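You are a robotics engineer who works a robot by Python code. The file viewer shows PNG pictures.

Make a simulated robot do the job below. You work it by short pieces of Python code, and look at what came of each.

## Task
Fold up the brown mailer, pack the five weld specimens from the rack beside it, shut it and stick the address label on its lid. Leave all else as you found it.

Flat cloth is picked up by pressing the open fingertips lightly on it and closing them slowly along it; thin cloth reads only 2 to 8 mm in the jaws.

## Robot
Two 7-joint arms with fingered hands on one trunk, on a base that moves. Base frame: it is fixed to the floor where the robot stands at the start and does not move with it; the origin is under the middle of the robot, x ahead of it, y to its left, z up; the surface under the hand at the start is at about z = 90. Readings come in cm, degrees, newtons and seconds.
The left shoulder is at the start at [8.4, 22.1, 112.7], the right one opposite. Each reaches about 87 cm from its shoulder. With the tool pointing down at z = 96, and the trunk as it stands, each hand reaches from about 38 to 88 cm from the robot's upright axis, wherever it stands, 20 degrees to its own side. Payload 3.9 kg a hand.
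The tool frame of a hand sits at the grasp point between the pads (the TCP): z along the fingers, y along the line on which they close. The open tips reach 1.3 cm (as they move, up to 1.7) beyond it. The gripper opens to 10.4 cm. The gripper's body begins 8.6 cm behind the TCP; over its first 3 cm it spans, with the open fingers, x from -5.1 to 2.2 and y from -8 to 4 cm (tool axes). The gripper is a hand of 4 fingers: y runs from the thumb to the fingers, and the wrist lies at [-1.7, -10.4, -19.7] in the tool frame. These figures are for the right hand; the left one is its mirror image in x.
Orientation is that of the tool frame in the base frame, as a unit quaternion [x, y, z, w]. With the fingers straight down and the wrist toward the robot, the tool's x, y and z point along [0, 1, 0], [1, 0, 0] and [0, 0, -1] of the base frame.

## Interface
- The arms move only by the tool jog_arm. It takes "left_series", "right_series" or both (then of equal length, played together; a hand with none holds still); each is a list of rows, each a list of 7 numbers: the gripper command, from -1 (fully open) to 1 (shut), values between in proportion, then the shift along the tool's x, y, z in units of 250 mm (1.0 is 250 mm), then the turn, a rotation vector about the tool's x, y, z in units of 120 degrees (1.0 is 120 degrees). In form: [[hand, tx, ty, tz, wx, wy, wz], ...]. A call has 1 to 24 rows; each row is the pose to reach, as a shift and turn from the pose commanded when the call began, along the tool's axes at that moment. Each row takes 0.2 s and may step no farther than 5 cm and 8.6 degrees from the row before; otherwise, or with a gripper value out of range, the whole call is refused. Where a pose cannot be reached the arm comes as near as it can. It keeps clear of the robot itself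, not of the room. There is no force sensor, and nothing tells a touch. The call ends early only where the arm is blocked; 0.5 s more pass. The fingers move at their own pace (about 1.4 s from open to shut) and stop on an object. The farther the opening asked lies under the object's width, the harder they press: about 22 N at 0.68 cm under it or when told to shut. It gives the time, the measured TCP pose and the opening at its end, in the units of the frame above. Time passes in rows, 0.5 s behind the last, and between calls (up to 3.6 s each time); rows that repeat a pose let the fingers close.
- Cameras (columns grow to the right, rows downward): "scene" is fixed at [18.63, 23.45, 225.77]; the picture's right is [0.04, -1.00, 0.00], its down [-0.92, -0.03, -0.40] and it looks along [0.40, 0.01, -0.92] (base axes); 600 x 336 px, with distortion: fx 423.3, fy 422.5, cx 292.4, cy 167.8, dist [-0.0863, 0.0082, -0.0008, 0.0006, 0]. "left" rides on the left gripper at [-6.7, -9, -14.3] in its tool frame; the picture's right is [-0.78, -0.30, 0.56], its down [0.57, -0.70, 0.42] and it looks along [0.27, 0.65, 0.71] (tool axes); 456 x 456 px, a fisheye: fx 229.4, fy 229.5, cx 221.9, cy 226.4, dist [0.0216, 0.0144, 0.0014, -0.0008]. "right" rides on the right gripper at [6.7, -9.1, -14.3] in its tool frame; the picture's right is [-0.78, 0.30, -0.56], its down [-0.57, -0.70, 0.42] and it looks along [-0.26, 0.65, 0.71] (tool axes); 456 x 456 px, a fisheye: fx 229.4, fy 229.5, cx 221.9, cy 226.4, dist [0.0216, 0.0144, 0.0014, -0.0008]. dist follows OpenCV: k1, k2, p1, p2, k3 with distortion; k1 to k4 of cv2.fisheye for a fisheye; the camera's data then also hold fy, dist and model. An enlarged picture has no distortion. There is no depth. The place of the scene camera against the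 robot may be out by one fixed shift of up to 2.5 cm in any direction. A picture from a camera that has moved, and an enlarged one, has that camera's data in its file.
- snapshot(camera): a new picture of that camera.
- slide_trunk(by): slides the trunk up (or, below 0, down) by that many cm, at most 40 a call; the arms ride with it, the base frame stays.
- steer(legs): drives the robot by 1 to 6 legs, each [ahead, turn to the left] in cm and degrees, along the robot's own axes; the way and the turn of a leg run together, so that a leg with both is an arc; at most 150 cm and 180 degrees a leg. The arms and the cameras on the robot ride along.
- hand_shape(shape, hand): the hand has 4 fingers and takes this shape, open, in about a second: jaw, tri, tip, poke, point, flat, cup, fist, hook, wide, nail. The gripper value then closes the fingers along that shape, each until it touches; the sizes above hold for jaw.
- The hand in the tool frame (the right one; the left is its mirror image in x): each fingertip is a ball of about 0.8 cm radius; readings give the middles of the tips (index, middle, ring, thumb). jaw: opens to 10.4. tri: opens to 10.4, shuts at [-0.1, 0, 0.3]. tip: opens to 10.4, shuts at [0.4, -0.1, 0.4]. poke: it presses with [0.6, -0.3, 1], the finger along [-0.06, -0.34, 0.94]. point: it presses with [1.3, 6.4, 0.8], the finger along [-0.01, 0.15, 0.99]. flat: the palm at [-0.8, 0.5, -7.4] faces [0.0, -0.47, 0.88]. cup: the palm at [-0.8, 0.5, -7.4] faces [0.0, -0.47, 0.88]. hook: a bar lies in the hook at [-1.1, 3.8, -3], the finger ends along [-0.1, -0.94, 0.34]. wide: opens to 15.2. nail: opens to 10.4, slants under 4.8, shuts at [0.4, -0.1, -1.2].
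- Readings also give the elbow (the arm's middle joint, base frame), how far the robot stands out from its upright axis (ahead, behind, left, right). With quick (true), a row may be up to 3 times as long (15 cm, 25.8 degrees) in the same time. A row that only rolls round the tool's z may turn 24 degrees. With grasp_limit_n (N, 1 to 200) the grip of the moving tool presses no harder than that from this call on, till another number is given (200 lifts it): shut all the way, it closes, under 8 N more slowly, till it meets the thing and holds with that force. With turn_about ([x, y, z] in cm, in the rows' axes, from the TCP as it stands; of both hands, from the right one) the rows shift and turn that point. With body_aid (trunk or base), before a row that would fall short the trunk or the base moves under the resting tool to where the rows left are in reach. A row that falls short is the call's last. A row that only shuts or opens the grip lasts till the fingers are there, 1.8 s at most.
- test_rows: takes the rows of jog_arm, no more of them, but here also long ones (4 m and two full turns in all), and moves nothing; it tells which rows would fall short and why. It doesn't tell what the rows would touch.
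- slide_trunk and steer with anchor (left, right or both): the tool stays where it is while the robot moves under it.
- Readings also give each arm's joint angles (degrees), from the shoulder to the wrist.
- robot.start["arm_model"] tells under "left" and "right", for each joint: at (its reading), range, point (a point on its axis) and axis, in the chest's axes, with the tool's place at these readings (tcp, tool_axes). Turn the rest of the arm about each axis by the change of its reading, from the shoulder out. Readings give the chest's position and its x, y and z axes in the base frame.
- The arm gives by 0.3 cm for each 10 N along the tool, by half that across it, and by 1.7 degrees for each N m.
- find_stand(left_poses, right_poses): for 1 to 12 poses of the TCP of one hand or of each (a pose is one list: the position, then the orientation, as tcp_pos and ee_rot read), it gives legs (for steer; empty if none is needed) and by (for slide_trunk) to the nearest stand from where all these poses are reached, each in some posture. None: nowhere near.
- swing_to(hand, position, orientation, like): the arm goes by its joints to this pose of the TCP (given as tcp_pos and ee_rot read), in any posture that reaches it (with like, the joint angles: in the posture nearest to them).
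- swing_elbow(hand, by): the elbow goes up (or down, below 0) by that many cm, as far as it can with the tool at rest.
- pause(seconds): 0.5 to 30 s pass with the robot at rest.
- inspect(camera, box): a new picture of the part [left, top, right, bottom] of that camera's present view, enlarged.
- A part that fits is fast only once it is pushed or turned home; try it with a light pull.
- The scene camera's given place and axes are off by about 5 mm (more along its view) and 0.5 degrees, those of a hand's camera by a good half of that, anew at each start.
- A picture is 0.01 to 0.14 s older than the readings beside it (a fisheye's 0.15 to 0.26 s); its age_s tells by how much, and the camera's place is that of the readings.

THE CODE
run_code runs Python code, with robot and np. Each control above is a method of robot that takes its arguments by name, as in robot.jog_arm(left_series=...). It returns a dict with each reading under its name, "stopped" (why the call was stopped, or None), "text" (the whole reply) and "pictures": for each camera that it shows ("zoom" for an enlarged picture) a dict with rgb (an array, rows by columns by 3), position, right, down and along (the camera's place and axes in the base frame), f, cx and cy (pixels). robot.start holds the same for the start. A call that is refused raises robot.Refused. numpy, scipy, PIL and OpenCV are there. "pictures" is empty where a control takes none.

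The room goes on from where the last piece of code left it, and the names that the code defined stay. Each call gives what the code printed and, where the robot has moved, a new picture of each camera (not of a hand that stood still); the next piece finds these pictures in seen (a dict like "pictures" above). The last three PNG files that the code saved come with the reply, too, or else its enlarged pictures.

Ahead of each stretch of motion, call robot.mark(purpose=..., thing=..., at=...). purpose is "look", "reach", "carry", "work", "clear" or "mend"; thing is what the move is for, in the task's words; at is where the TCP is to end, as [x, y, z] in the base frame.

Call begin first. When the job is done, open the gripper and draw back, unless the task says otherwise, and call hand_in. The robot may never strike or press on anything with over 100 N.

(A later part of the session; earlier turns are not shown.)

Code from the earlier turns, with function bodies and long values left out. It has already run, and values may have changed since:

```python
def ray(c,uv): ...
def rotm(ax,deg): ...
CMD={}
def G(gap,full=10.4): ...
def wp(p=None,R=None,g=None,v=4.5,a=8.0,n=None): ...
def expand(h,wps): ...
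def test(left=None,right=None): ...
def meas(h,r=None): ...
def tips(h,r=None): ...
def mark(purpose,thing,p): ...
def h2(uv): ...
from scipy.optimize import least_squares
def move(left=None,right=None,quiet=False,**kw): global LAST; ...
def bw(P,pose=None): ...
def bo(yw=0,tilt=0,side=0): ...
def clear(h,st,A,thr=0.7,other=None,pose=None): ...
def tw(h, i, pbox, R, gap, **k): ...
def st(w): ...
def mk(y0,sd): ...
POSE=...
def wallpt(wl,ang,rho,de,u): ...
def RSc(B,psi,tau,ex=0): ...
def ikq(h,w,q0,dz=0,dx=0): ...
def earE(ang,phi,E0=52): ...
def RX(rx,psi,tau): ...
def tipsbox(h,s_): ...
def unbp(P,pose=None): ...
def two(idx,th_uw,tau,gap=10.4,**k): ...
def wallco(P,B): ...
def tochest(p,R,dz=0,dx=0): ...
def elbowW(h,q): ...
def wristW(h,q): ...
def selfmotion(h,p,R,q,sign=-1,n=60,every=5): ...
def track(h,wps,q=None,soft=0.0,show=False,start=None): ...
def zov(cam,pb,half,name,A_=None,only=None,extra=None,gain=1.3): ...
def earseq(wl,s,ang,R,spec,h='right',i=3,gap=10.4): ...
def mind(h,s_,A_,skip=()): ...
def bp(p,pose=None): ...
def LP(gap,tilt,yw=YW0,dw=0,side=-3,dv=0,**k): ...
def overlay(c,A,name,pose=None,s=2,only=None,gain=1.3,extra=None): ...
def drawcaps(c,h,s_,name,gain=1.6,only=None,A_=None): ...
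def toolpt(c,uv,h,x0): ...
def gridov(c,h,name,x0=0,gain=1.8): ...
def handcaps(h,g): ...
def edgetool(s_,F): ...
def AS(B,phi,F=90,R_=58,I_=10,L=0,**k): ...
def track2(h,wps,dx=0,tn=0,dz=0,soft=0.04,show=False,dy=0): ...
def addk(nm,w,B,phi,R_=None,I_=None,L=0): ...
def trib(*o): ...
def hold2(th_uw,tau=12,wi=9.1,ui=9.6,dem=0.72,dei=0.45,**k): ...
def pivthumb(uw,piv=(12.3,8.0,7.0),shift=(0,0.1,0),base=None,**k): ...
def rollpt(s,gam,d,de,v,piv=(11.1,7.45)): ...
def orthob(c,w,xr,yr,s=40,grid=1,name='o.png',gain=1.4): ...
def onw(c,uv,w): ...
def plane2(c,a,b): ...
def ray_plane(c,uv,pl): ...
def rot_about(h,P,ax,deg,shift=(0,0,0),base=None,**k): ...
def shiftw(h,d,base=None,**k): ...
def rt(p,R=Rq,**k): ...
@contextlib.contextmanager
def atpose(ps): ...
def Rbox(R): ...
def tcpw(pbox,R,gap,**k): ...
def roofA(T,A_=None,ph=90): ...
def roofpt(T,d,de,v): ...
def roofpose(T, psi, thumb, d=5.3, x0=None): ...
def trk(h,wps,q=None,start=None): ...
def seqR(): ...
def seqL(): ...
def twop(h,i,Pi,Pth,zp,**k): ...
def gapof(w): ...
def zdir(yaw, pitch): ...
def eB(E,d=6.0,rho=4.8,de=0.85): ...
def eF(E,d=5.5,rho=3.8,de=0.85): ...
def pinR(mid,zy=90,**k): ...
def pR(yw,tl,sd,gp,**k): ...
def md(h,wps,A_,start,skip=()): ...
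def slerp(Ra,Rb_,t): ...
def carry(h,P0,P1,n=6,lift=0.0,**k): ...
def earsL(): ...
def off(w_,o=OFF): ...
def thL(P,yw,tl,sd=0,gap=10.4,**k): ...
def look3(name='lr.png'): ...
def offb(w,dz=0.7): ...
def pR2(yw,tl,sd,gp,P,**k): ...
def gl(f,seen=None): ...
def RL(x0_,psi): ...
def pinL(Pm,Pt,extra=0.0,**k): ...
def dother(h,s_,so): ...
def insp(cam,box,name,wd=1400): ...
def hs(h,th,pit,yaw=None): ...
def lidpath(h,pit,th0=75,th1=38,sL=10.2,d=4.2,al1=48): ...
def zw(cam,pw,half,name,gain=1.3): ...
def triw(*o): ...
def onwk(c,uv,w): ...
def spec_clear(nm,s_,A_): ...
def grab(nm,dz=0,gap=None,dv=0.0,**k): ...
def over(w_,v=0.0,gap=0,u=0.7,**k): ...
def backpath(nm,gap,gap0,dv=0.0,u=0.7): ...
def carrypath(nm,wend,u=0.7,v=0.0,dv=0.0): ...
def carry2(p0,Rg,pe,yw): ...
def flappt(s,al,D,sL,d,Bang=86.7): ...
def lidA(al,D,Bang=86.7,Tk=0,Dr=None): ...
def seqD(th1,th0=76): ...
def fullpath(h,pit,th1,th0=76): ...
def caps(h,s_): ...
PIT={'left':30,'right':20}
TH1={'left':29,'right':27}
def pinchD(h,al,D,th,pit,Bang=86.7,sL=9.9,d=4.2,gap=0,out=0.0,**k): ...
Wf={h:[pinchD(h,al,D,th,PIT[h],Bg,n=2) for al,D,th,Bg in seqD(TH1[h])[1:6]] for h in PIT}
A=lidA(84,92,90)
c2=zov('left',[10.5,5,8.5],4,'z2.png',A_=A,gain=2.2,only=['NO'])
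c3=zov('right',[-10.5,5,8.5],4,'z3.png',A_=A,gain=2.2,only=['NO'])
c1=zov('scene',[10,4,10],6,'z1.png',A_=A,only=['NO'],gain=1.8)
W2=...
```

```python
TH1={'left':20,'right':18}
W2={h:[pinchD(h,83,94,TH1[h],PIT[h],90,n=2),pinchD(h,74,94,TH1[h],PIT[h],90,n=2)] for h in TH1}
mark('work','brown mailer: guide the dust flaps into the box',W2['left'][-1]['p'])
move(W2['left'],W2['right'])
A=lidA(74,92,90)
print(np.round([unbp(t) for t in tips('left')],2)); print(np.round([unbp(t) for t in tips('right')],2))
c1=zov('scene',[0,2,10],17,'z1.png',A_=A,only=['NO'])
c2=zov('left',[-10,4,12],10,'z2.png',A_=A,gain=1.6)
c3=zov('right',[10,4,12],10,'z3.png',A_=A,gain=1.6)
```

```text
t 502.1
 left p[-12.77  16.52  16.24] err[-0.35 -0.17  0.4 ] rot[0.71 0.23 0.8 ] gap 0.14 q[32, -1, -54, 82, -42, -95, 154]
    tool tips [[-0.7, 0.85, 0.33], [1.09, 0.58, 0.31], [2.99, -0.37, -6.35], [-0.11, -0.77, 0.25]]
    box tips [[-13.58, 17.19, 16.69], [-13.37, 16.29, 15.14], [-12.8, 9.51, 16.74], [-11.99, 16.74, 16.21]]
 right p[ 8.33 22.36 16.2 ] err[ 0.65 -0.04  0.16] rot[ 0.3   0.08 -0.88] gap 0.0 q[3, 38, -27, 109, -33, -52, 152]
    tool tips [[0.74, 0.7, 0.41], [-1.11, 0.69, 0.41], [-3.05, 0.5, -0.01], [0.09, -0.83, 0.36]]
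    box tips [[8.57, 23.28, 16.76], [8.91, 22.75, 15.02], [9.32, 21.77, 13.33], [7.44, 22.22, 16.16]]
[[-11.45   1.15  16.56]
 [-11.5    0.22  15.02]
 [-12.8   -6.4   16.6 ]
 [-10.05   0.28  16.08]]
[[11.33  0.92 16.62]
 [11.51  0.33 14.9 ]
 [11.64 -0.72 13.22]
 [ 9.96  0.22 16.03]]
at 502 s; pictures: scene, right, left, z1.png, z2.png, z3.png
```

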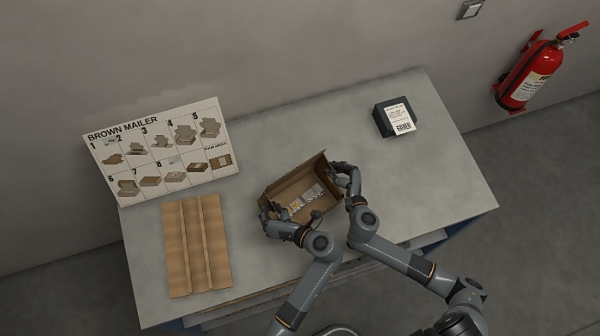

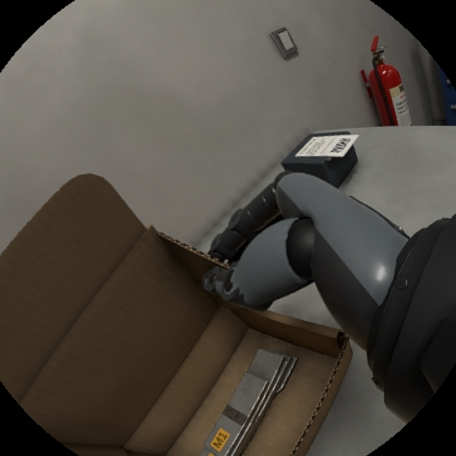

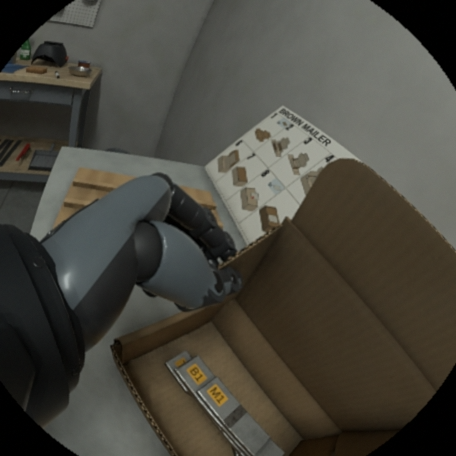

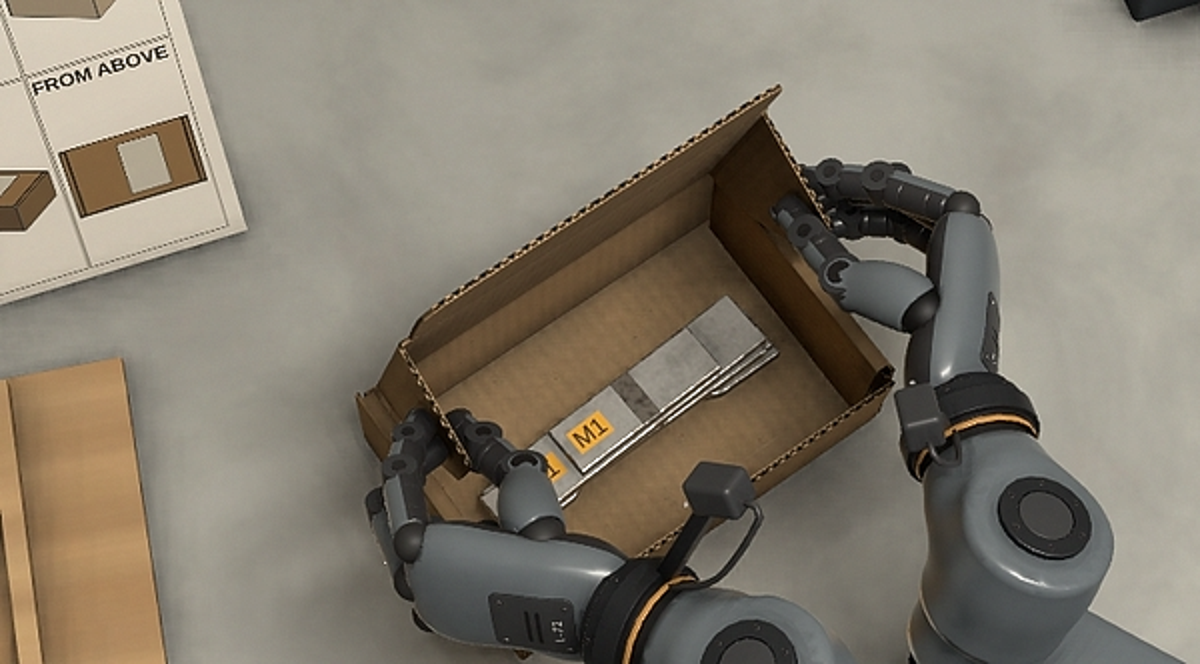

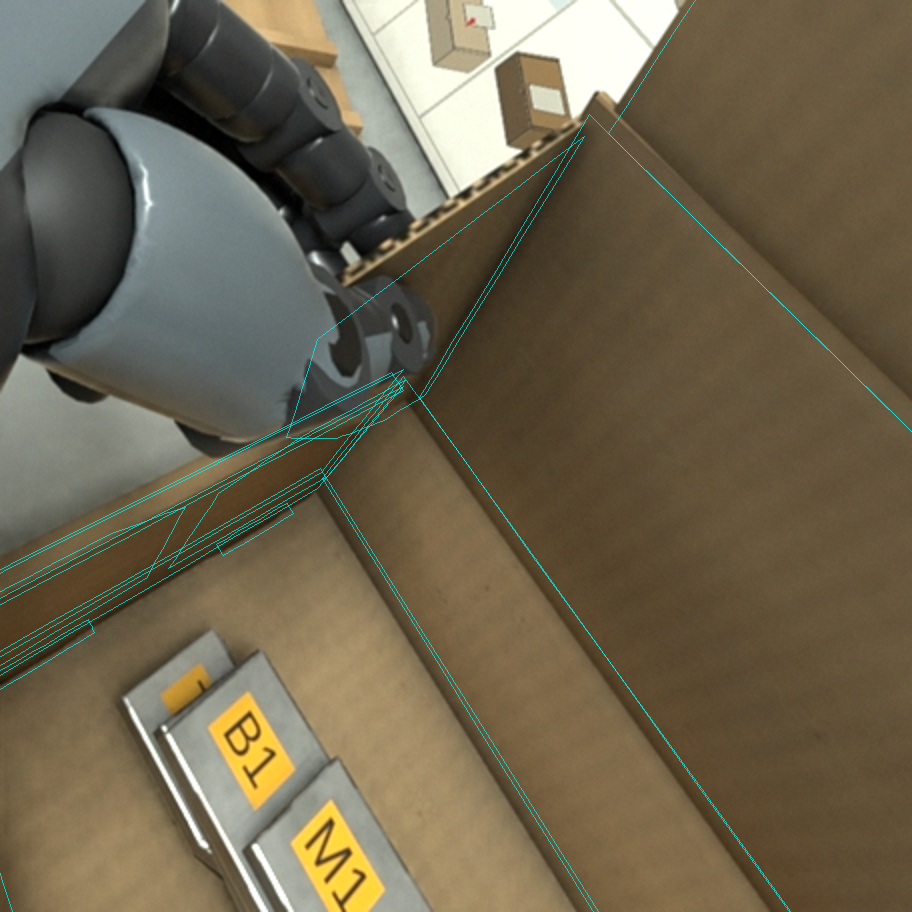

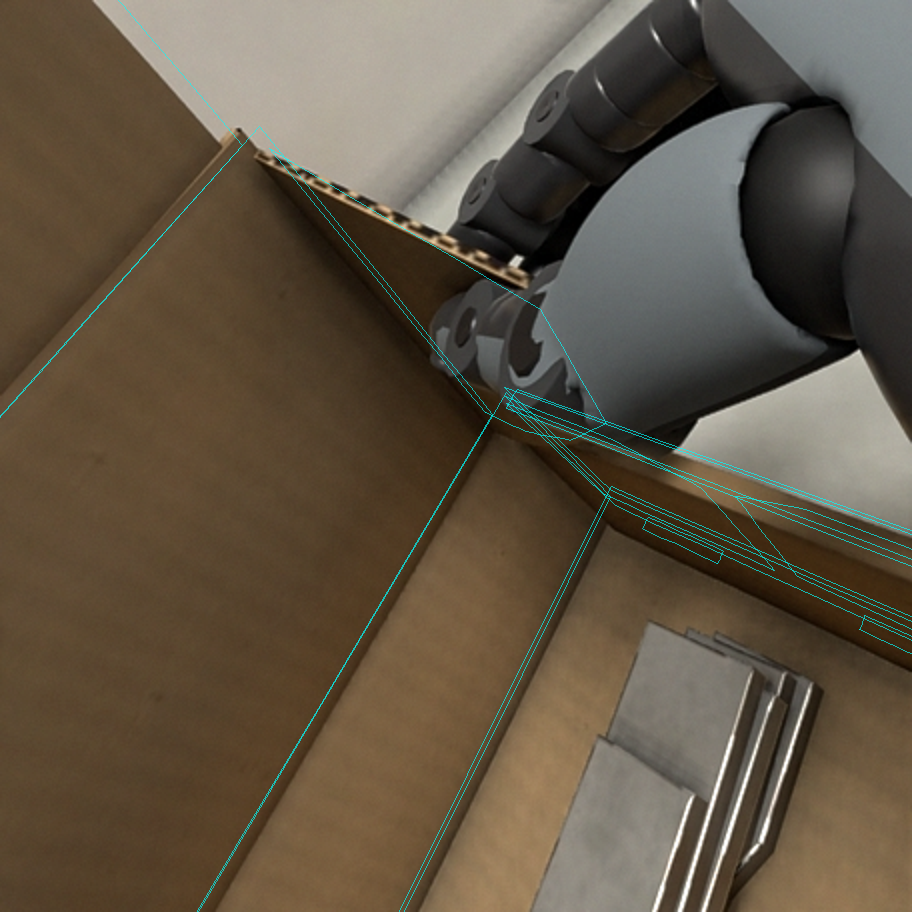

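```python
DD={'left':96,'right':98}
W3={h:[pinchD(h,al,DD[h],TH1[h],PIT[h],90,n=n) for al,n in((70,1),(62,2),(54,2),(47,2))] for h in TH1}
mark('work','brown mailer: lower the lid with the dust flaps inside',W3['left'][-1]['p'])
move(W3['left'],W3['right'])
A=lidA(47,90,90)
print(np.round([unbp(t) for t in tips('left')],2)); print(np.round([unbp(t) for t in tips('right')],2))
c1=zov('scene',[0,0,10],17,'z1.png',A_=A)
c2=zov('left',[10.5,1,8],8,'z2.png',A_=A,gain=2.2,only=['NO'])
c3=zov('right',[-10.5,1,8],8,'z3.png',A_=A,gain=2.2,only=['NO'])
```

```text
t 504.0
 left p[-11.76  13.5   12.47] err[-0.32 -0.27  0.63] rot[0.88 0.25 0.71] gap 0.16 q[27, 0, -58, 83, -45, -95, 158]
    tool tips [[-0.78, 0.91, 0.35], [1.1, 0.74, 0.31], [2.99, -0.37, -6.35], [-0.11, -0.77, 0.25]]
    box tips [[-12.62, 14.24, 12.99], [-12.52, 13.28, 11.36], [-11.8, 6.49, 12.95], [-10.97, 13.73, 12.44]]
 right p[ 8.83 19.27 12.36] err[ 0.59 -0.1   0.31] rot[ 0.5  -0.02 -1.14] gap 0.0 q[-6, 29, -23, 108, -43, -45, 151]
    tool tips [[0.74, 0.7, 0.41], [-1.12, 0.67, 0.41], [-2.98, 0.42, 0.01], [0.09, -0.83, 0.36]]
    box tips [[9.07, 20.18, 12.92], [9.39, 19.64, 11.17], [9.73, 18.67, 9.55], [7.93, 19.13, 12.32]]
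[[-11.34  -1.93  12.88]
 [-11.5   -2.88  11.27]
 [-12.66  -9.55  12.84]
 [ -9.9   -2.87  12.34]]
[[10.96 -2.17 12.82]
 [11.12 -2.76 11.08]
 [11.18 -3.78  9.47]
 [ 9.59 -2.86 12.22]]
at 504 s; pictures: scene, right, left, z1.png, z2.png, z3.png
```

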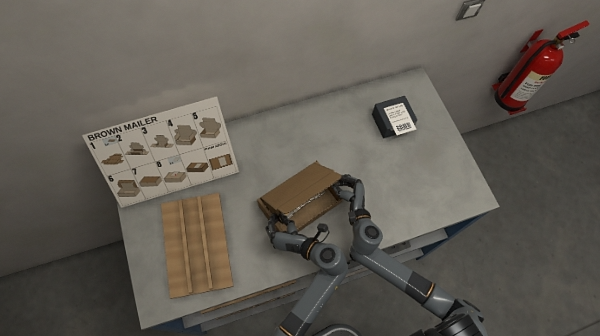

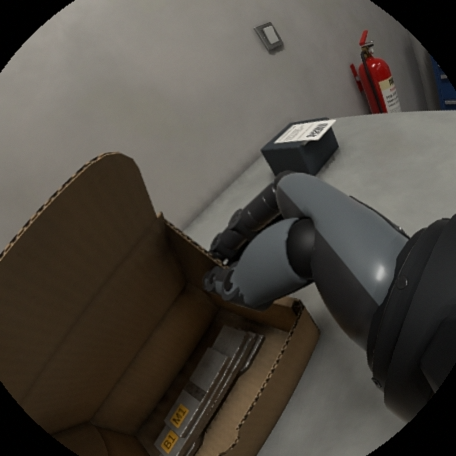

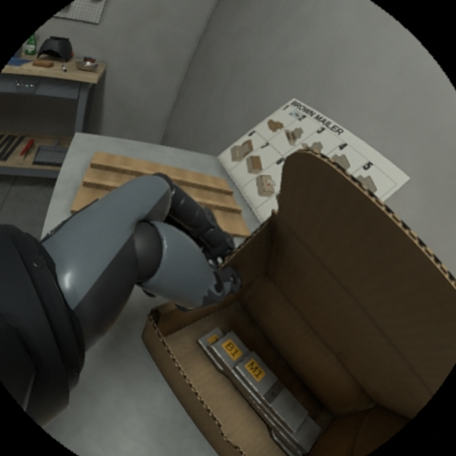

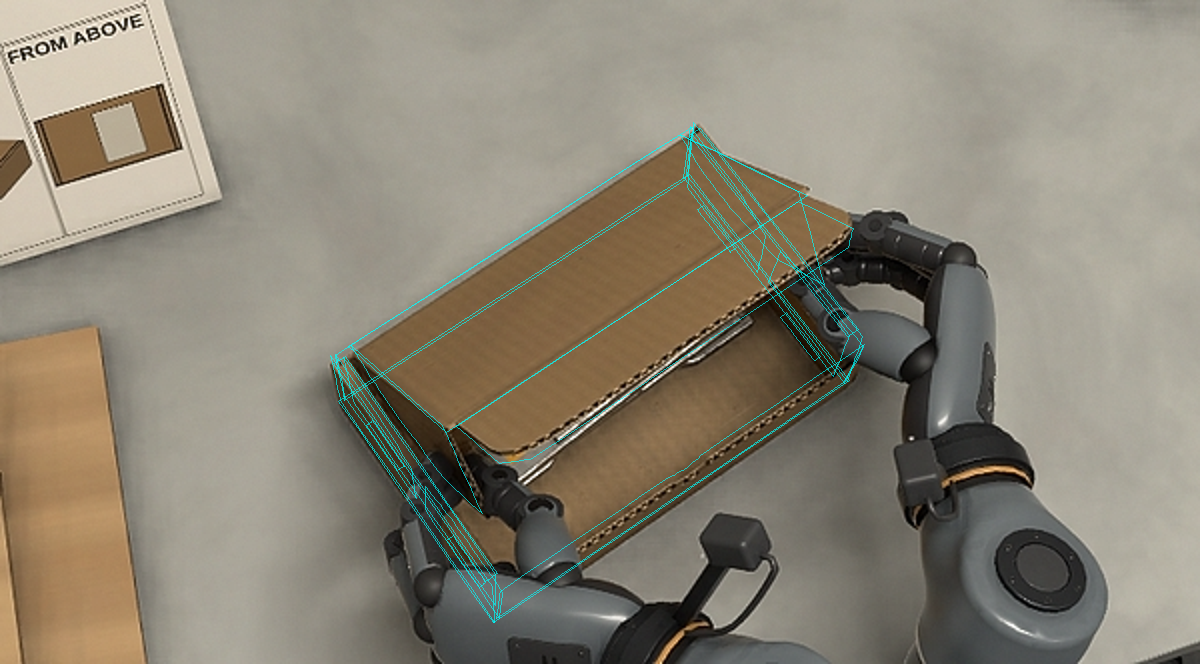

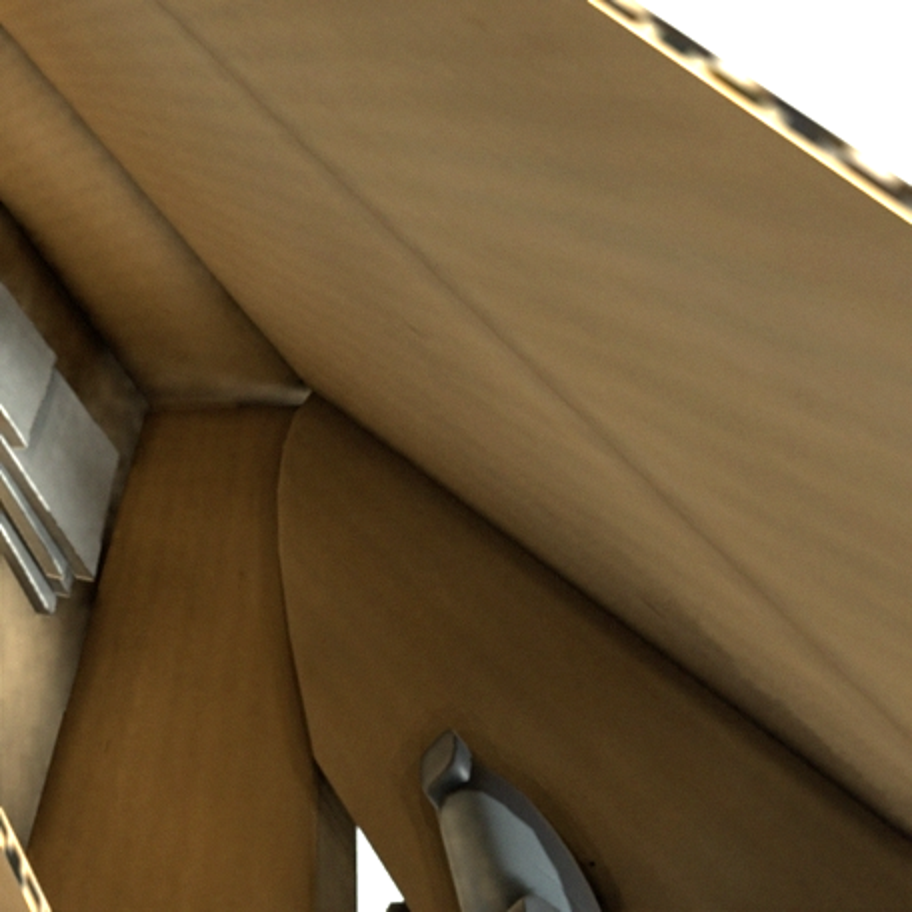

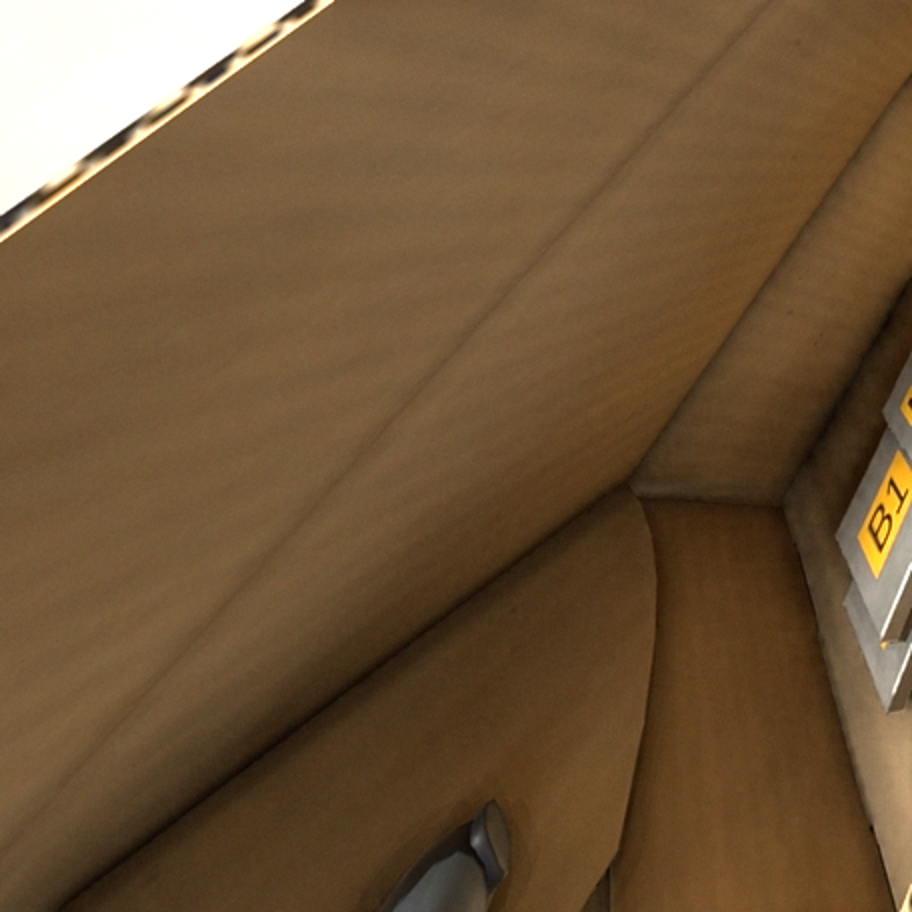

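```python
c2=zov('left',[0,-2,17],12,'z2.png',A_=A,gain=1.8)
c3=zov('right',[0,-2,17],12,'z3.png',A_=A,gain=1.8)
c1=zov('scene',[0,0,14],13,'z1.png',A_=A,only=['NO'])
```

```text
at 504 s; pictures: z2.png, z3.png, z1.png
```

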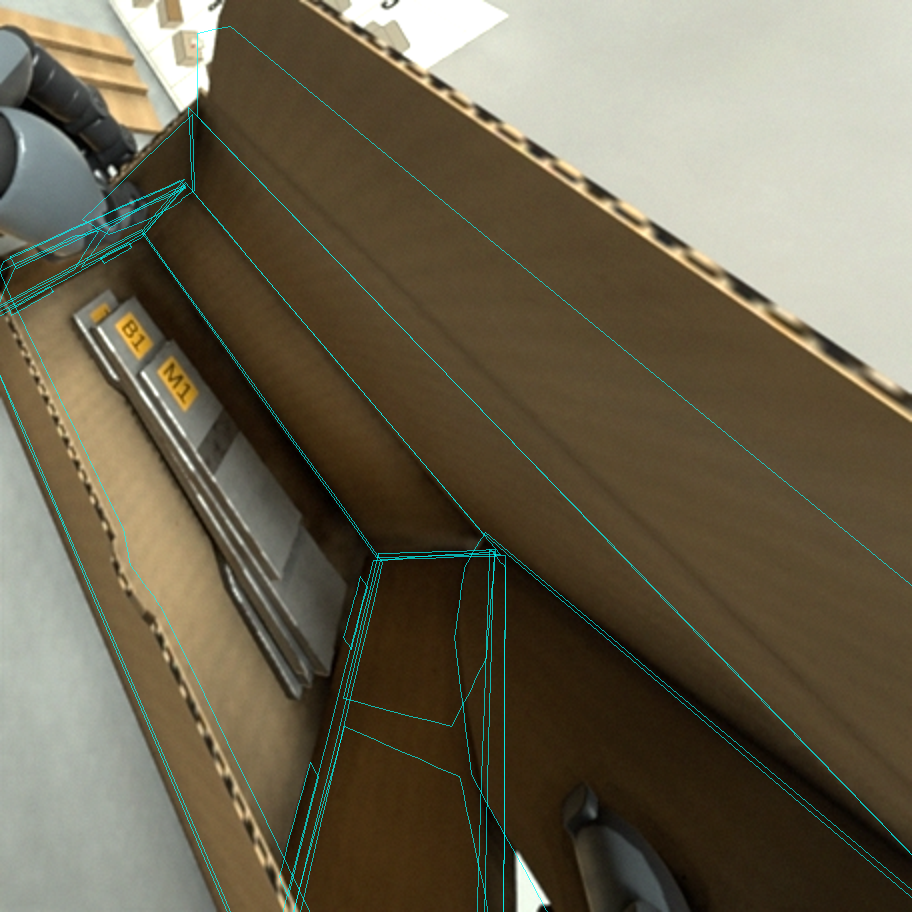

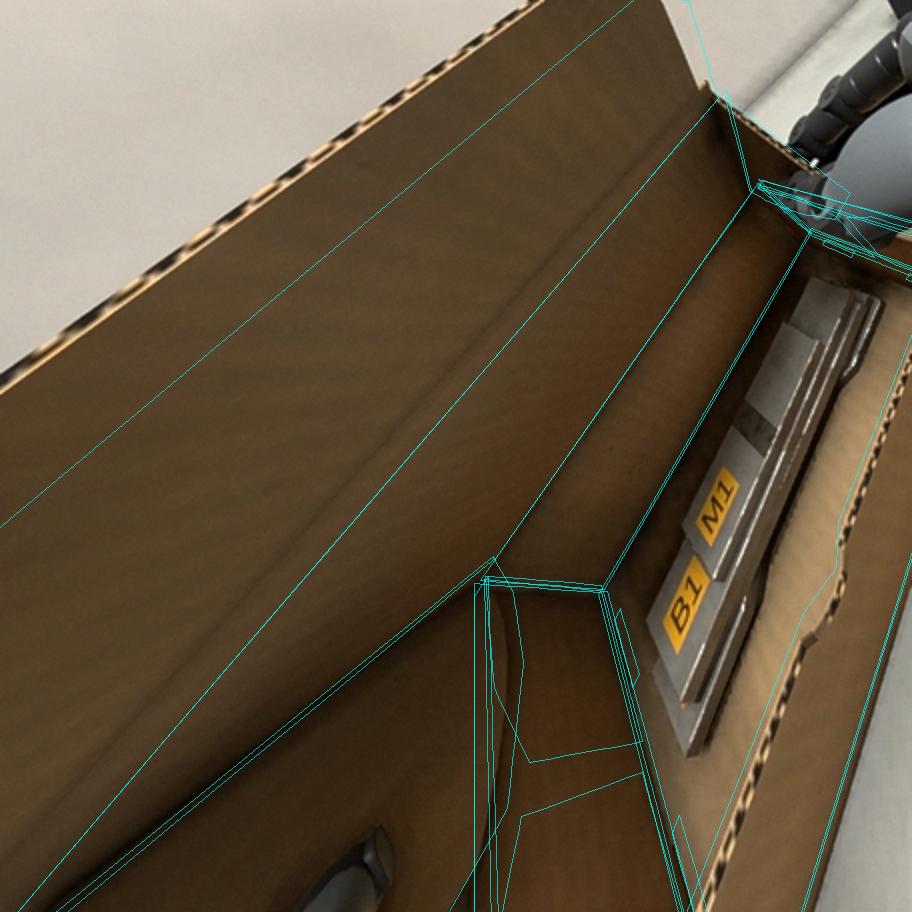

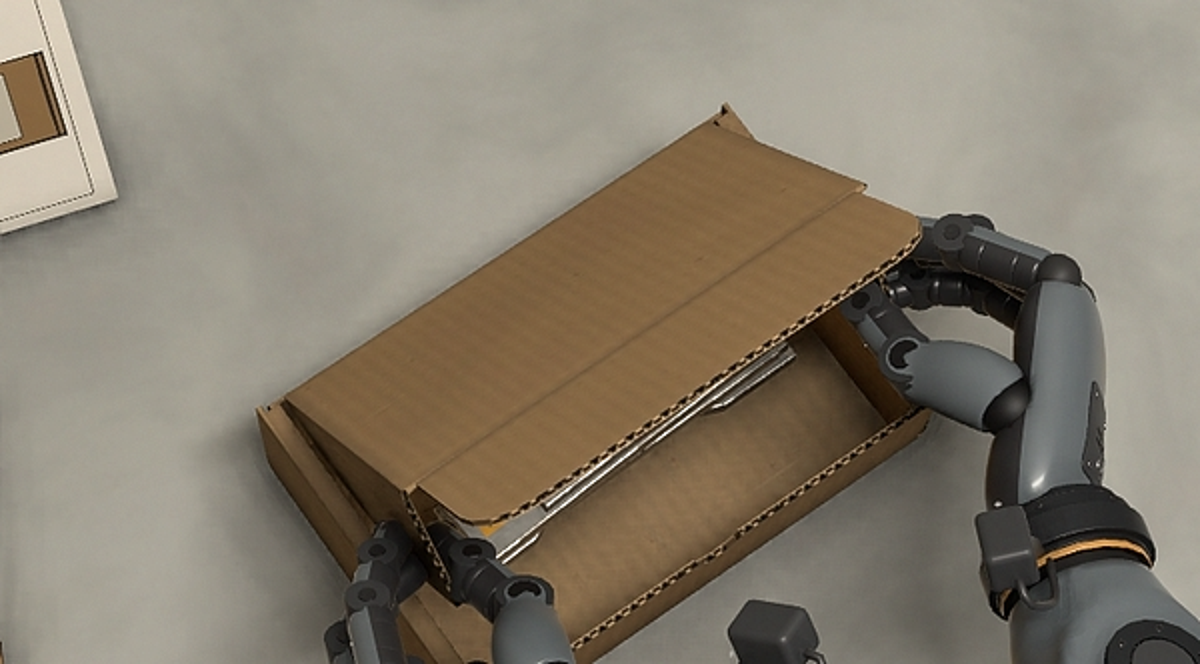

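```python
print('lid TL',trib((c1,(404,490)),(c2,(201,90))),'TR',trib((c1,(866,186)),(c3,(706,82))))
print('hinge',onw(c1,(287,399),7.6),onw(c1,(713,122),7.6),'outer wall corners',onw(c1,(257,408),7.55),onw(c1,(728,104),7.55),'base BL',onw(c1,(268,466),0.1))
print('notch',trib((c1,(715,555)),(c2,(148,617)),(c3,(835,607))))
print('front top',onw(c1,(575,646),7.43),onw(c1,(918,407),7.43),'front base',onw(c1,(590,662),0.1),onw(c1,(917,436),0.1))
def edge_vw(obs):
    # line parallel to box u through (v,w), seen at image points
    def f(x):
        out=[]
        for c,uv in obs:
            d=ray(c,h2(uv)); P0=bw([0,x[0],x[1]]); e=bw([1,x[0],x[1]])-P0; n=np.cross(d,e); n/=np.linalg.norm(n); out.append(n@(P0-c['position']))
        return out
    s=least_squares(f,[0,10]); return np.round(s.x,2),np.round(s.fun,2)
print('tuck tip',edge_vw([(c1,(520,508)),(c1,(880,272)),(c2,(400,63)),(c2,(880,390)),(c3,(40,358)),(c3,(480,42))]))
print('front top',edge_vw([(c1,(575,646)),(c1,(918,407)),(c2,(60,420)),(c2,(260,850)),(c3,(880,440)),(c3,(740,815))]))
```

```text
lid TL (array([-10.65,  -2.41,  18.79]), [0.02, 0.02]) TR (array([10.42, -2.33, 18.69]), [0.18, 0.18])
hinge [-10.7    6.7    7.54] [10.79  6.83  7.54] outer wall corners [-11.9    7.09   7.49] [11.82  7.16  7.49] base BL [-11.98   7.1    0.1 ]
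notch (array([-0.02, -8.89,  8.55]), [0.49, 0.49, 0.26])
front top [-6.96 -8.35  7.37] [10.23 -8.14  7.37] front base [-5.62 -7.72  0.1 ] [11.6 -7.6  0.1]
tuck tip (array([-6.77, 23.93]), array([ 0.03, -0.07,  0.09,  0.1 , -0.08, -0.09]))
front top (array([-8.34,  7.76]), array([-0.09,  0.11,  0.02, -0.06,  0.03, -0.02]))
at 504 s; pictures: none, as the robot has not moved
```

```python
POSE[:]=list(bp([0,-0.28,0])[:2])+[POSE[2]]
A['F']=85
def tuckpt(al,Tk,d,de,u,Hv=7.05):
    a=np.radians(al); ph=np.radians(al-Tk); C=np.array([Hv-14.4*np.cos(a),7.6+14.4*np.sin(a)])
    q=C+d*np.array([-np.cos(ph),np.sin(ph)])+de*np.array([np.sin(ph),np.cos(ph)]); return np.array([u,q[0],q[1]])
def lidA2(al,Tk,Hv=7.05):
    Bg=np.degrees(np.arccos((Hv-7.35)/7.35)); return lidA(al,89,Bg,Tk)
YW=-20; UT=-3.5
def tuckw(al,Tk,d,tl,gap,Hv=7.05,de=0.93,**k): return tw('left',3,tuckpt(al,Tk,d,de,UT,Hv),bo(YW,tl),gap,**k)
A=lidA2(50.5,0)
pm,Rm=meas('left'); prm,Rrm=meas('right'); sR=[prm,Rrm,G(0.3)]
w0=tuckw(50.5,0,5.0,-8,10.4,de=2.6)
out=[wp(pm-[0,0,0.3],Rm,G(3.0),n=2),wp(pm+rotm([0,0,1],POSE[2])@[-1.8,-7.5,1.0],Rm,G(3.4),n=2),wp(bp([-16,-13,21]),slerp(Rm,w0['R'],0.3),G(5)),wp(bp([-12,-8,28]),slerp(Rm,w0['R'],0.7),G(8)),dict(w0,n=3)]
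for s_ in expand('left',out): print(np.round(unbp(s_[0]),1),mind('left',s_,A),dother('left',s_,sR))
F1=[(0,5.0,-8),(15,5.0,-8),(35,4.9,-8),(55,4.8,-7),(72,4.7,-6)]
fold=[tuckw(50.5,Tk,d,tl,10.4,n=2) for Tk,d,tl in F1]
for w,(Tk,d,tl) in zip(fold,F1):
    A_=lidA2(50.5,Tk); print(Tk,np.round(tipsbox('left',st(w)),1).tolist(),clear('left',st(w),A_,1.0),dother('left',st(w),sR),'| R:',clear('right',sR,A_,1.5))
print(track2('left',out+fold))
```

```text
[-10.5  -2.5  11.9] (0.11, 'idxT/Dl') (3.17, 'cam/cam')
[-10.7  -2.6  12.1] (1.01, 'idxT/Dl') (3.22, 'cam/cam')
[-11.6  -6.3  12.7] (1.51, 'thT/Dl') (4.15, 'cam/cam')
[-12.5 -10.   13.4] (4.62, 'idxT/Dl') (6.44, 'cam/cam')
[-13.2 -10.6  14.9] (5.89, 'idxT/Dl') (8.0, 'cam/cam')
[-13.9 -11.2  16.4] (7.14, 'idxT/Dl') (9, '')
[-14.6 -11.8  17.9] (7.63, 'idxT/T') (9, '')
[-15.3 -12.4  19.5] (7.63, 'idxT/T') (9, '')
[-16. -13.  21.] (7.92, 'idxT/T') (9, '')
[-15.3 -12.2  22.2] (6.51, 'idxT/T') (9, '')
[-14.7 -11.3  23.3] (5.31, 'idxT/T') (9, '')
[-14.  -10.5  24.5] (4.48, 'idxT/T') (9, '')
[-13.3  -9.7  25.7] (4.2, 'idxT/T') (9, '')
[-12.7  -8.8  26.8] (4.48, 'idxT/T') (9, '')
[-12.  -8.  28.] (5.17, 'idxT/T') (9, '')
[-9.9 -5.9 27.1] (4.78, 'thT/T') (9, '')
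[-7.8 -3.9 26.2] (2.81, 'thT/T') (9, '')
[-5.7 -1.8 25.3] (1.07, 'thT/T') (9, '')
[-3.6  0.2 24.4] (0.51, 'thT/T') (9, '')
[-1.5  2.3 23.5] (1.7, 'thT/T') (9, '')
0 [[1.6, 6.1, 21.2], [-0.5, 6.8, 21.2], [-2.7, 7.7, 21.6], [-3.5, -4.6, 23.2]] thT/T:0.0 (9, '') | R: idxT/Dr:-0.4 midT/Dr:-0.3 ringT/Dr:0.1 thT/Dr:0.3 thI/Dr:1.0 idxM/Dr:1.0 ringT/Rr:1.0 ringT/Or:1.0 thM/Dr:1.1
15 [[1.6, 5.0, 20.4], [-0.5, 5.8, 20.4], [-2.7, 6.6, 20.8], [-3.5, -5.6, 22.4]] thT/T:0.1 (9, '') | R: idxT/Dr:-0.4 midT/Dr:-0.3 ringT/Dr:0.1 thT/Dr:0.3 thI/Dr:1.0 idxM/Dr:1.0 ringT/Rr:1.0 ringT/Or:1.0 thM/Dr:1.1
35 [[1.6, 4.0, 19.0], [-0.5, 4.8, 18.9], [-2.7, 5.7, 19.4], [-3.5, -6.6, 20.9]] thT/T:0.2 (9, '') | R: idxT/Dr:-0.4 midT/Dr:-0.3 ringT/Dr:0.1 thT/Dr:0.3 thI/Dr:1.0 idxM/Dr:1.0 ringT/Rr:1.0 ringT/Or:1.0 thM/Dr:1.1
55 [[1.6, 3.7, 17.5], [-0.5, 4.5, 17.5], [-2.7, 5.3, 17.9], [-3.5, -7.0, 19.3]] thT/T:0.2 (8.77, 'cam/cam') | R: idxT/Dr:-0.4 midT/Dr:-0.3 ringT/Dr:0.1 thT/Dr:0.3 thI/Dr:1.0 idxM/Dr:1.0 ringT/Rr:1.0 ringT/Or:1.0 thM/Dr:1.1
72 [[1.7, 3.9, 16.3], [-0.5, 4.6, 16.3], [-2.7, 5.5, 16.7], [-3.5, -6.8, 17.9]] thT/T:0.3 (7.57, 'cam/cam') | R: idxT/Dr:-0.4 midT/Dr:-0.3 ringT/Dr:0.1 thT/Dr:0.3 thP/T:0.5 thK/T:0.7 thI/Dr:1.0 thM/T:1.0 idxM/Dr:1.0
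[18, 18, 18, 19, 20, 22, 23, 23, 23, 20, 19, 17, 15, 12, 8, 5, 7, 10, 13, 16, 15, 16, 16, 17, 17, 18, 19, 19, 20, 21, 21]
at 504 s; pictures: none, as the robot has not moved
```

```python
for YW in (-20,-35):
  for tl0 in (-8,0):
    w0=tuckw(50.5,0,5.0,tl0,10.4,de=2.2)
    out=[wp(pm-[0,0,0.3],Rm,G(3.0),n=2),wp(pm+rotm([0,0,1],POSE[2])@[-1.8,-6.5,1.0],Rm,G(3.4),n=2),wp(bp([-17,-9,19]),slerp(Rm,w0['R'],0.35),G(5)),wp(bp([-13,-3,26.5]),slerp(Rm,w0['R'],0.75),G(8)),tw('left',3,(-5,-4.3,26.6),w0['R'],10.4,n=2),dict(w0,n=1)]
    print(YW,tl0,min(mind('left',s_,A) for s_ in expand('left',out)[2:]),track2('left',out+[tuckw(50.5,Tk,d,tl0+2,10.4,n=2) for Tk,d,tl in F1]))
YW=-35; w0=tuckw(50.5,0,5.0,-4,10.4,de=2.2)
out=[wp(pm-[0,0,0.3],Rm,G(3.0),n=2),wp(pm+rotm([0,0,1],POSE[2])@[-1.8,-6.5,1.0],Rm,G(3.4),n=2),wp(bp([-17,-9,19]),slerp(Rm,w0['R'],0.35),G(5)),wp(bp([-13,-3,26.5]),slerp(Rm,w0['R'],0.75),G(8)),tw('left',3,(-5,-4.3,26.6),w0['R'],10.4,n=2),dict(w0,n=1)]
track2('left',out,show=True)
print([mind('left',s_,A) for s_ in expand('left',out)])
```

```text
-20 -8 (1.15, 'thT/Dl') [18, 18, 18, 19, 20, 23, 25, 27, 27, 22, 22, 21, 18, 15, 12, 10, 11, 12, 14, 17, 20, 20, 21, 22, 22, 22, 22, 23, 23, 24, 25]
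-20 0 (1.15, 'thT/Dl') [18, 18, 18, 19, 20, 23, 25, 27, 27, 23, 23, 23, 22, 20, 17, 15, 15, 16, 18, 20, 21, 22, 23, 23, 24, 24, 25, 25, 25, 26, 26]
-35 -8 (1.15, 'thT/Dl') [18, 18, 18, 19, 20, 23, 26, 28, 28, 24, 20, 20, 20, 21, 22, 19, 17, 16, 16, 18, 20, 23, 24, 25, 26, 26, 26, 27, 27, 28, 28, 28, 29]
-35 0 (1.15, 'thT/Dl') [18, 18, 18, 19, 20, 23, 26, 28, 29, 25, 20, 20, 20, 20, 22, 24, 22, 22, 23, 25, 27, 27, 28, 29, 29, 29, 30, 30, 30, 31, 31, 31]
[ 21  -5 -53  81 -53 -90 154] 0.0
[ 20  -5 -52  81 -54 -89 154] 0.0
[ 15  -4 -55  88 -57 -92 152] 0.0
[ 10  -3 -57  94 -61 -94 150] 0.0
[  9   0 -57 100 -59 -91 141] 0.0
[  8   3 -56 105 -56 -88 133] 0.0
[  8   5 -55 111 -53 -86 124] 0.0
[  8   8 -53 115 -48 -85 115] 0.0
[  8  10 -51 120 -43 -84 106] 0.0
[  9  12 -49 124 -37 -84  97] 0.0
[ 13  11 -46 124 -29 -85  88] 0.0
[ 18  11 -43 124 -21 -87  79] 0.0
[ 23  11 -40 123 -13 -90  71] 0.0
[ 29  11 -37 121  -4 -92  64] 0.0
[ 34  11 -35 118   4 -94  57] 0.0
[ 40  12 -32 114  12 -96  51] 0.0
[ 47  10 -33 107  17 -96  47] 0.0
[ 53   9 -35  99  22 -95  43] 0.0
[ 60   7 -36  89  28 -93  38] 0.0
[ 67   4 -37  78  34 -90  32] 0.0
[ 68   3 -40  73  33 -86  32] 0.0
[(0.11, 'idxT/Dl'), (1.01, 'idxT/Dl'), (1.15, 'thT/Dl'), (3.91, 'thT/Dl'), (4.39, 'thT/Dl'), (5.06, 'thT/Dl'), (5.88, 'thT/Dl'), (6.73, 'idxT/Dl'), (7.07, 'idxT/T'), (7.26, 'idxT/T'), (5.98, 'idxT/T'), (5.11, 'idxT/T'), (4.83, 'idxT/T'), (4.5, 'thT/T'), (4.18, 'thT/T'), (4.35, 'thT/T'), (2.51, 'thT/T'), (1.45, 'thT/T'), (1.86, 'thT/T'), (2.6, 'thT/T'), (1.3, 'thT/T')]
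at 504 s; pictures: none, as the robot has not moved
```

```python
p_,R_,g_=CMD['right']
Rw=[wp(p_+0.75*(prm-p_),slerp(R_,Rrm,0.75),1.0,n=2)]
mark('reach','brown mailer: tuck flap of the lid',w0['p'])
move(out,Rw,grasp_limit_n=22)
c1=zov('scene',[0,0,14],15,'z1.png',A_=A)
c3=zov('right',[0,-2,17],14,'z3.png',A_=A,gain=1.8)
c2=zov('left',[-3,-3,20],12,'z2.png',A_=A,gain=1.5)
```

```text
t 508.7
 left p[-2.36 19.97 24.06] err[ 0.17 -0.22  0.21] rot[-0.07  0.44 -0.1 ] gap 9.45 q[75, 12, -53, 76, 47, -80, 41]
    tool tips [[-1.29, 5.88, 0.32], [1.06, 5.97, 0.37], [3.0, -0.68, -5.37], [-0.02, -5.99, 0.15]]
    box tips [[0.77, 25.06, 23.3], [-1.42, 25.92, 23.26], [-5.25, 20.68, 29.49], [-4.3, 14.31, 24.35]]
 right p[ 9.15 19.42 12.34] err[0.47 0.13 0.06] rot[ 0.11  0.15 -0.31] gap 0.0 q[-6, 30, -22, 109, -42, -45, 150]
    tool tips [[0.74, 0.7, 0.41], [-1.12, 0.67, 0.41], [-3.09, 0.22, -0.18], [0.03, -0.87, 0.23]]
    box tips [[9.4, 20.33, 12.9], [9.71, 19.8, 11.15], [9.99, 18.53, 9.49], [8.3, 19.14, 12.29]]
at 510 s; pictures: scene, left, z1.png, z3.png, z2.png
```

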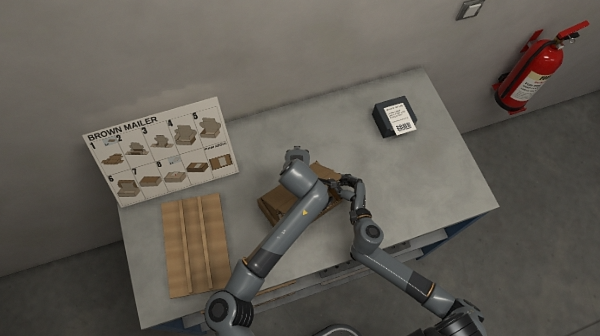

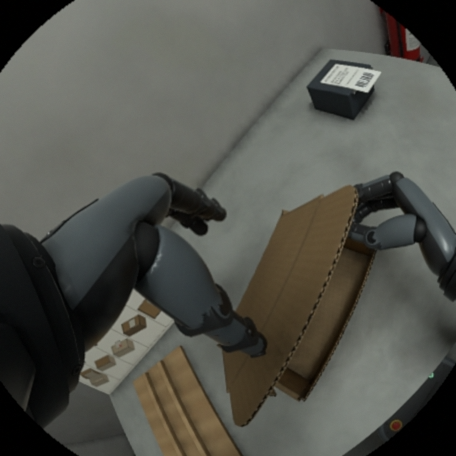

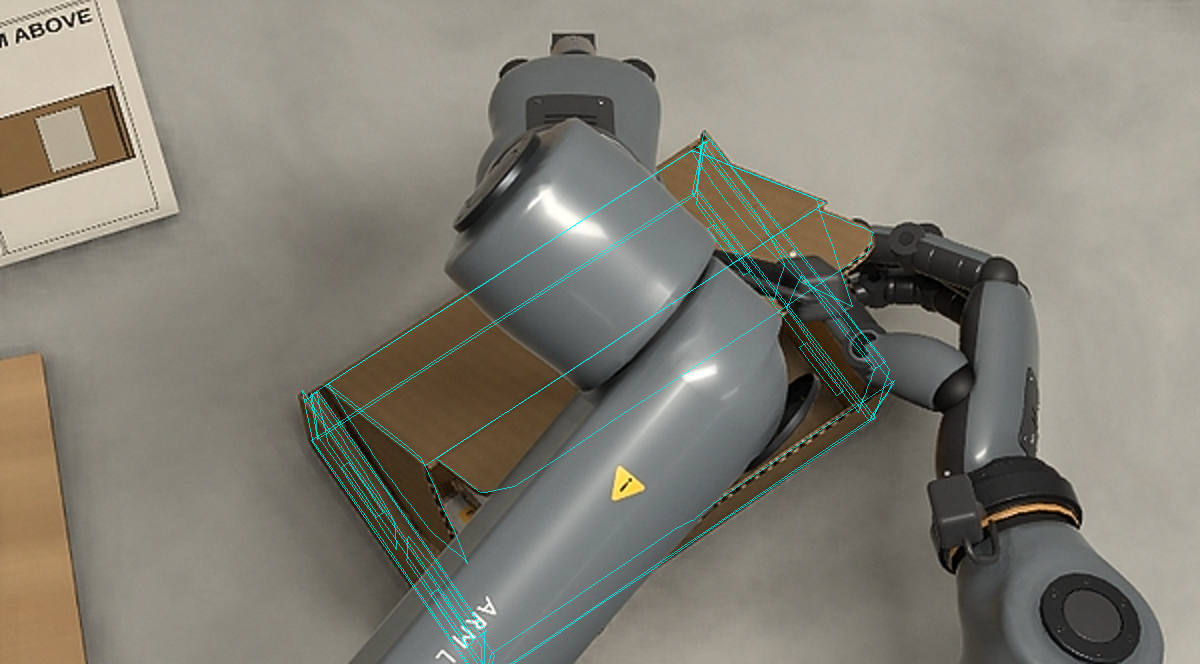

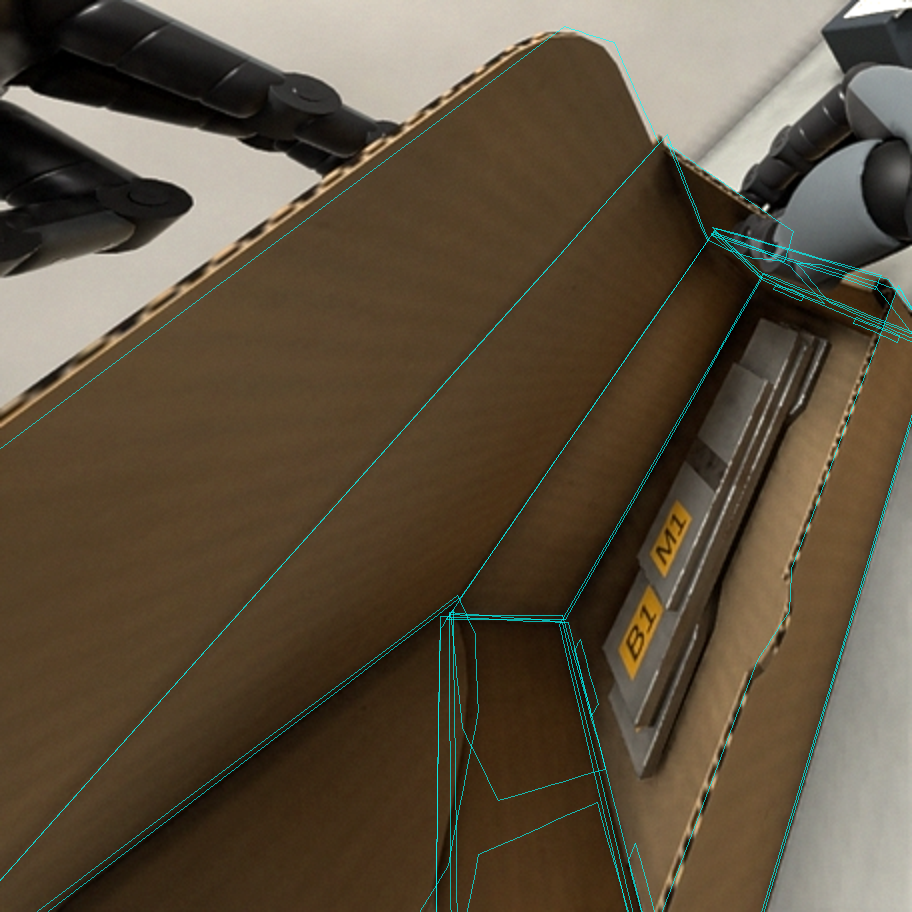

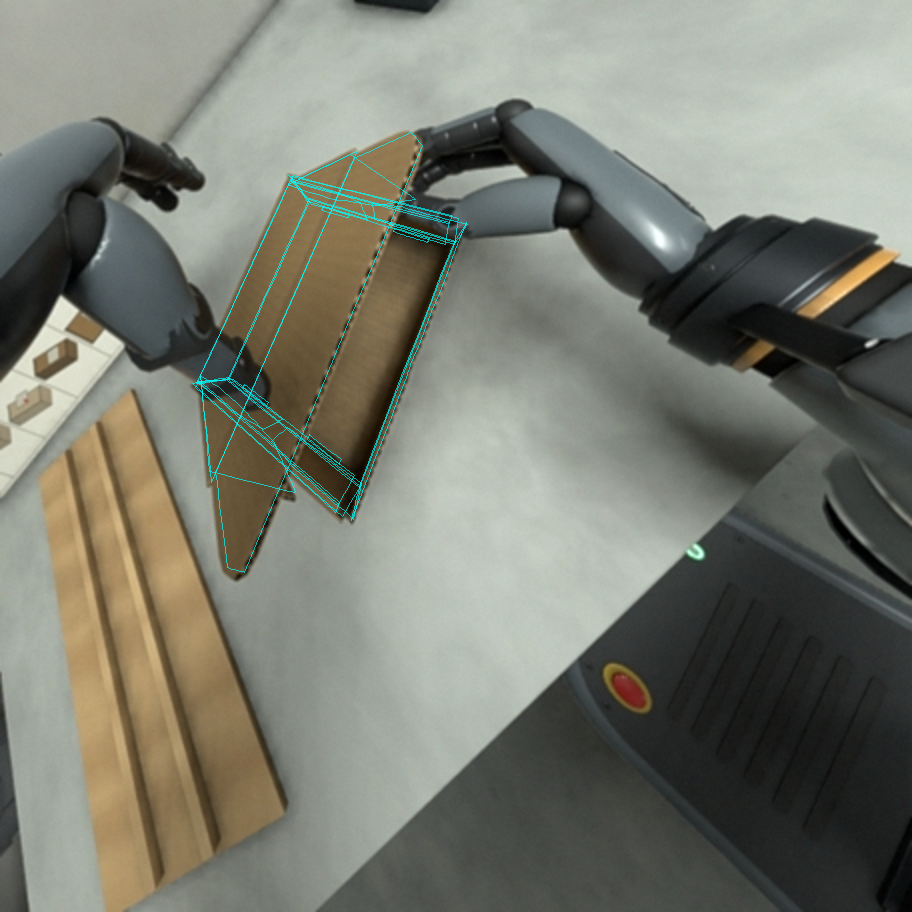

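```python
F1=[(0,5.1,-4),(15,5.1,-4),(35,5.0,-4),(55,4.9,-4),(70,4.8,-4)]
fold=[tuckw(50.5,Tk,d,tl,10.4,n=2) for Tk,d,tl in F1]; fold[0]['n']=1
mark('work','brown mailer: fold the tuck flap',fold[-1]['p'])
move(fold,None)
A=lidA2(50.5,70)
print(np.round([unbp(t) for t in tips('left')],2)); print(np.round([unbp(t) for t in tips('right')],2))
c1=zov('scene',[0,0,14],15,'z1.png',A_=A)
c3=zov('right',[0,-3,14],14,'z3.png',A_=A,gain=1.8)
c2=zov('left',[0,-4,15],12,'z2.png',A_=A,gain=1.5)
```

```text
t 512.6
 left p[-1.34 17.01 18.25] err[0.25 0.07 0.44] rot[-0.32  0.71 -0.02] gap 9.79 q[68, 13, -58, 83, 42, -79, 46]
    tool tips [[-1.29, 5.88, 0.32], [1.06, 5.97, 0.37], [3.0, -0.68, -5.37], [-0.13, -6.23, -0.02]]
    box tips [[1.78, 22.1, 17.45], [-0.41, 22.95, 17.42], [-4.21, 17.73, 23.69], [-3.25, 11.1, 18.76]]
 right p[ 9.03 19.34 12.06] err[ 0.36  0.04 -0.22] rot[-0.12  0.17 -0.59] gap 0.0 q[-6, 29, -22, 108, -43, -44, 151]
    tool tips [[0.69, 0.62, 0.35], [-1.12, 0.67, 0.41], [-2.96, 0.16, -0.21], [-0.07, -0.91, 0.2]]
    box tips [[9.26, 20.15, 12.59], [9.6, 19.71, 10.87], [9.81, 18.42, 9.34], [8.18, 18.99, 11.93]]
[[ 4.53  1.93 17.31]
 [ 2.67  3.34 17.28]
 [-2.37 -0.61 23.49]
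 [-3.25 -7.2  18.61]]
[[11.13 -1.97 12.49]
 [11.34 -2.48 10.78]
 [11.19 -3.77  9.27]
 [ 9.79 -2.78 11.83]]
at 513 s; pictures: scene, right, left, z1.png, z3.png, z2.png
```

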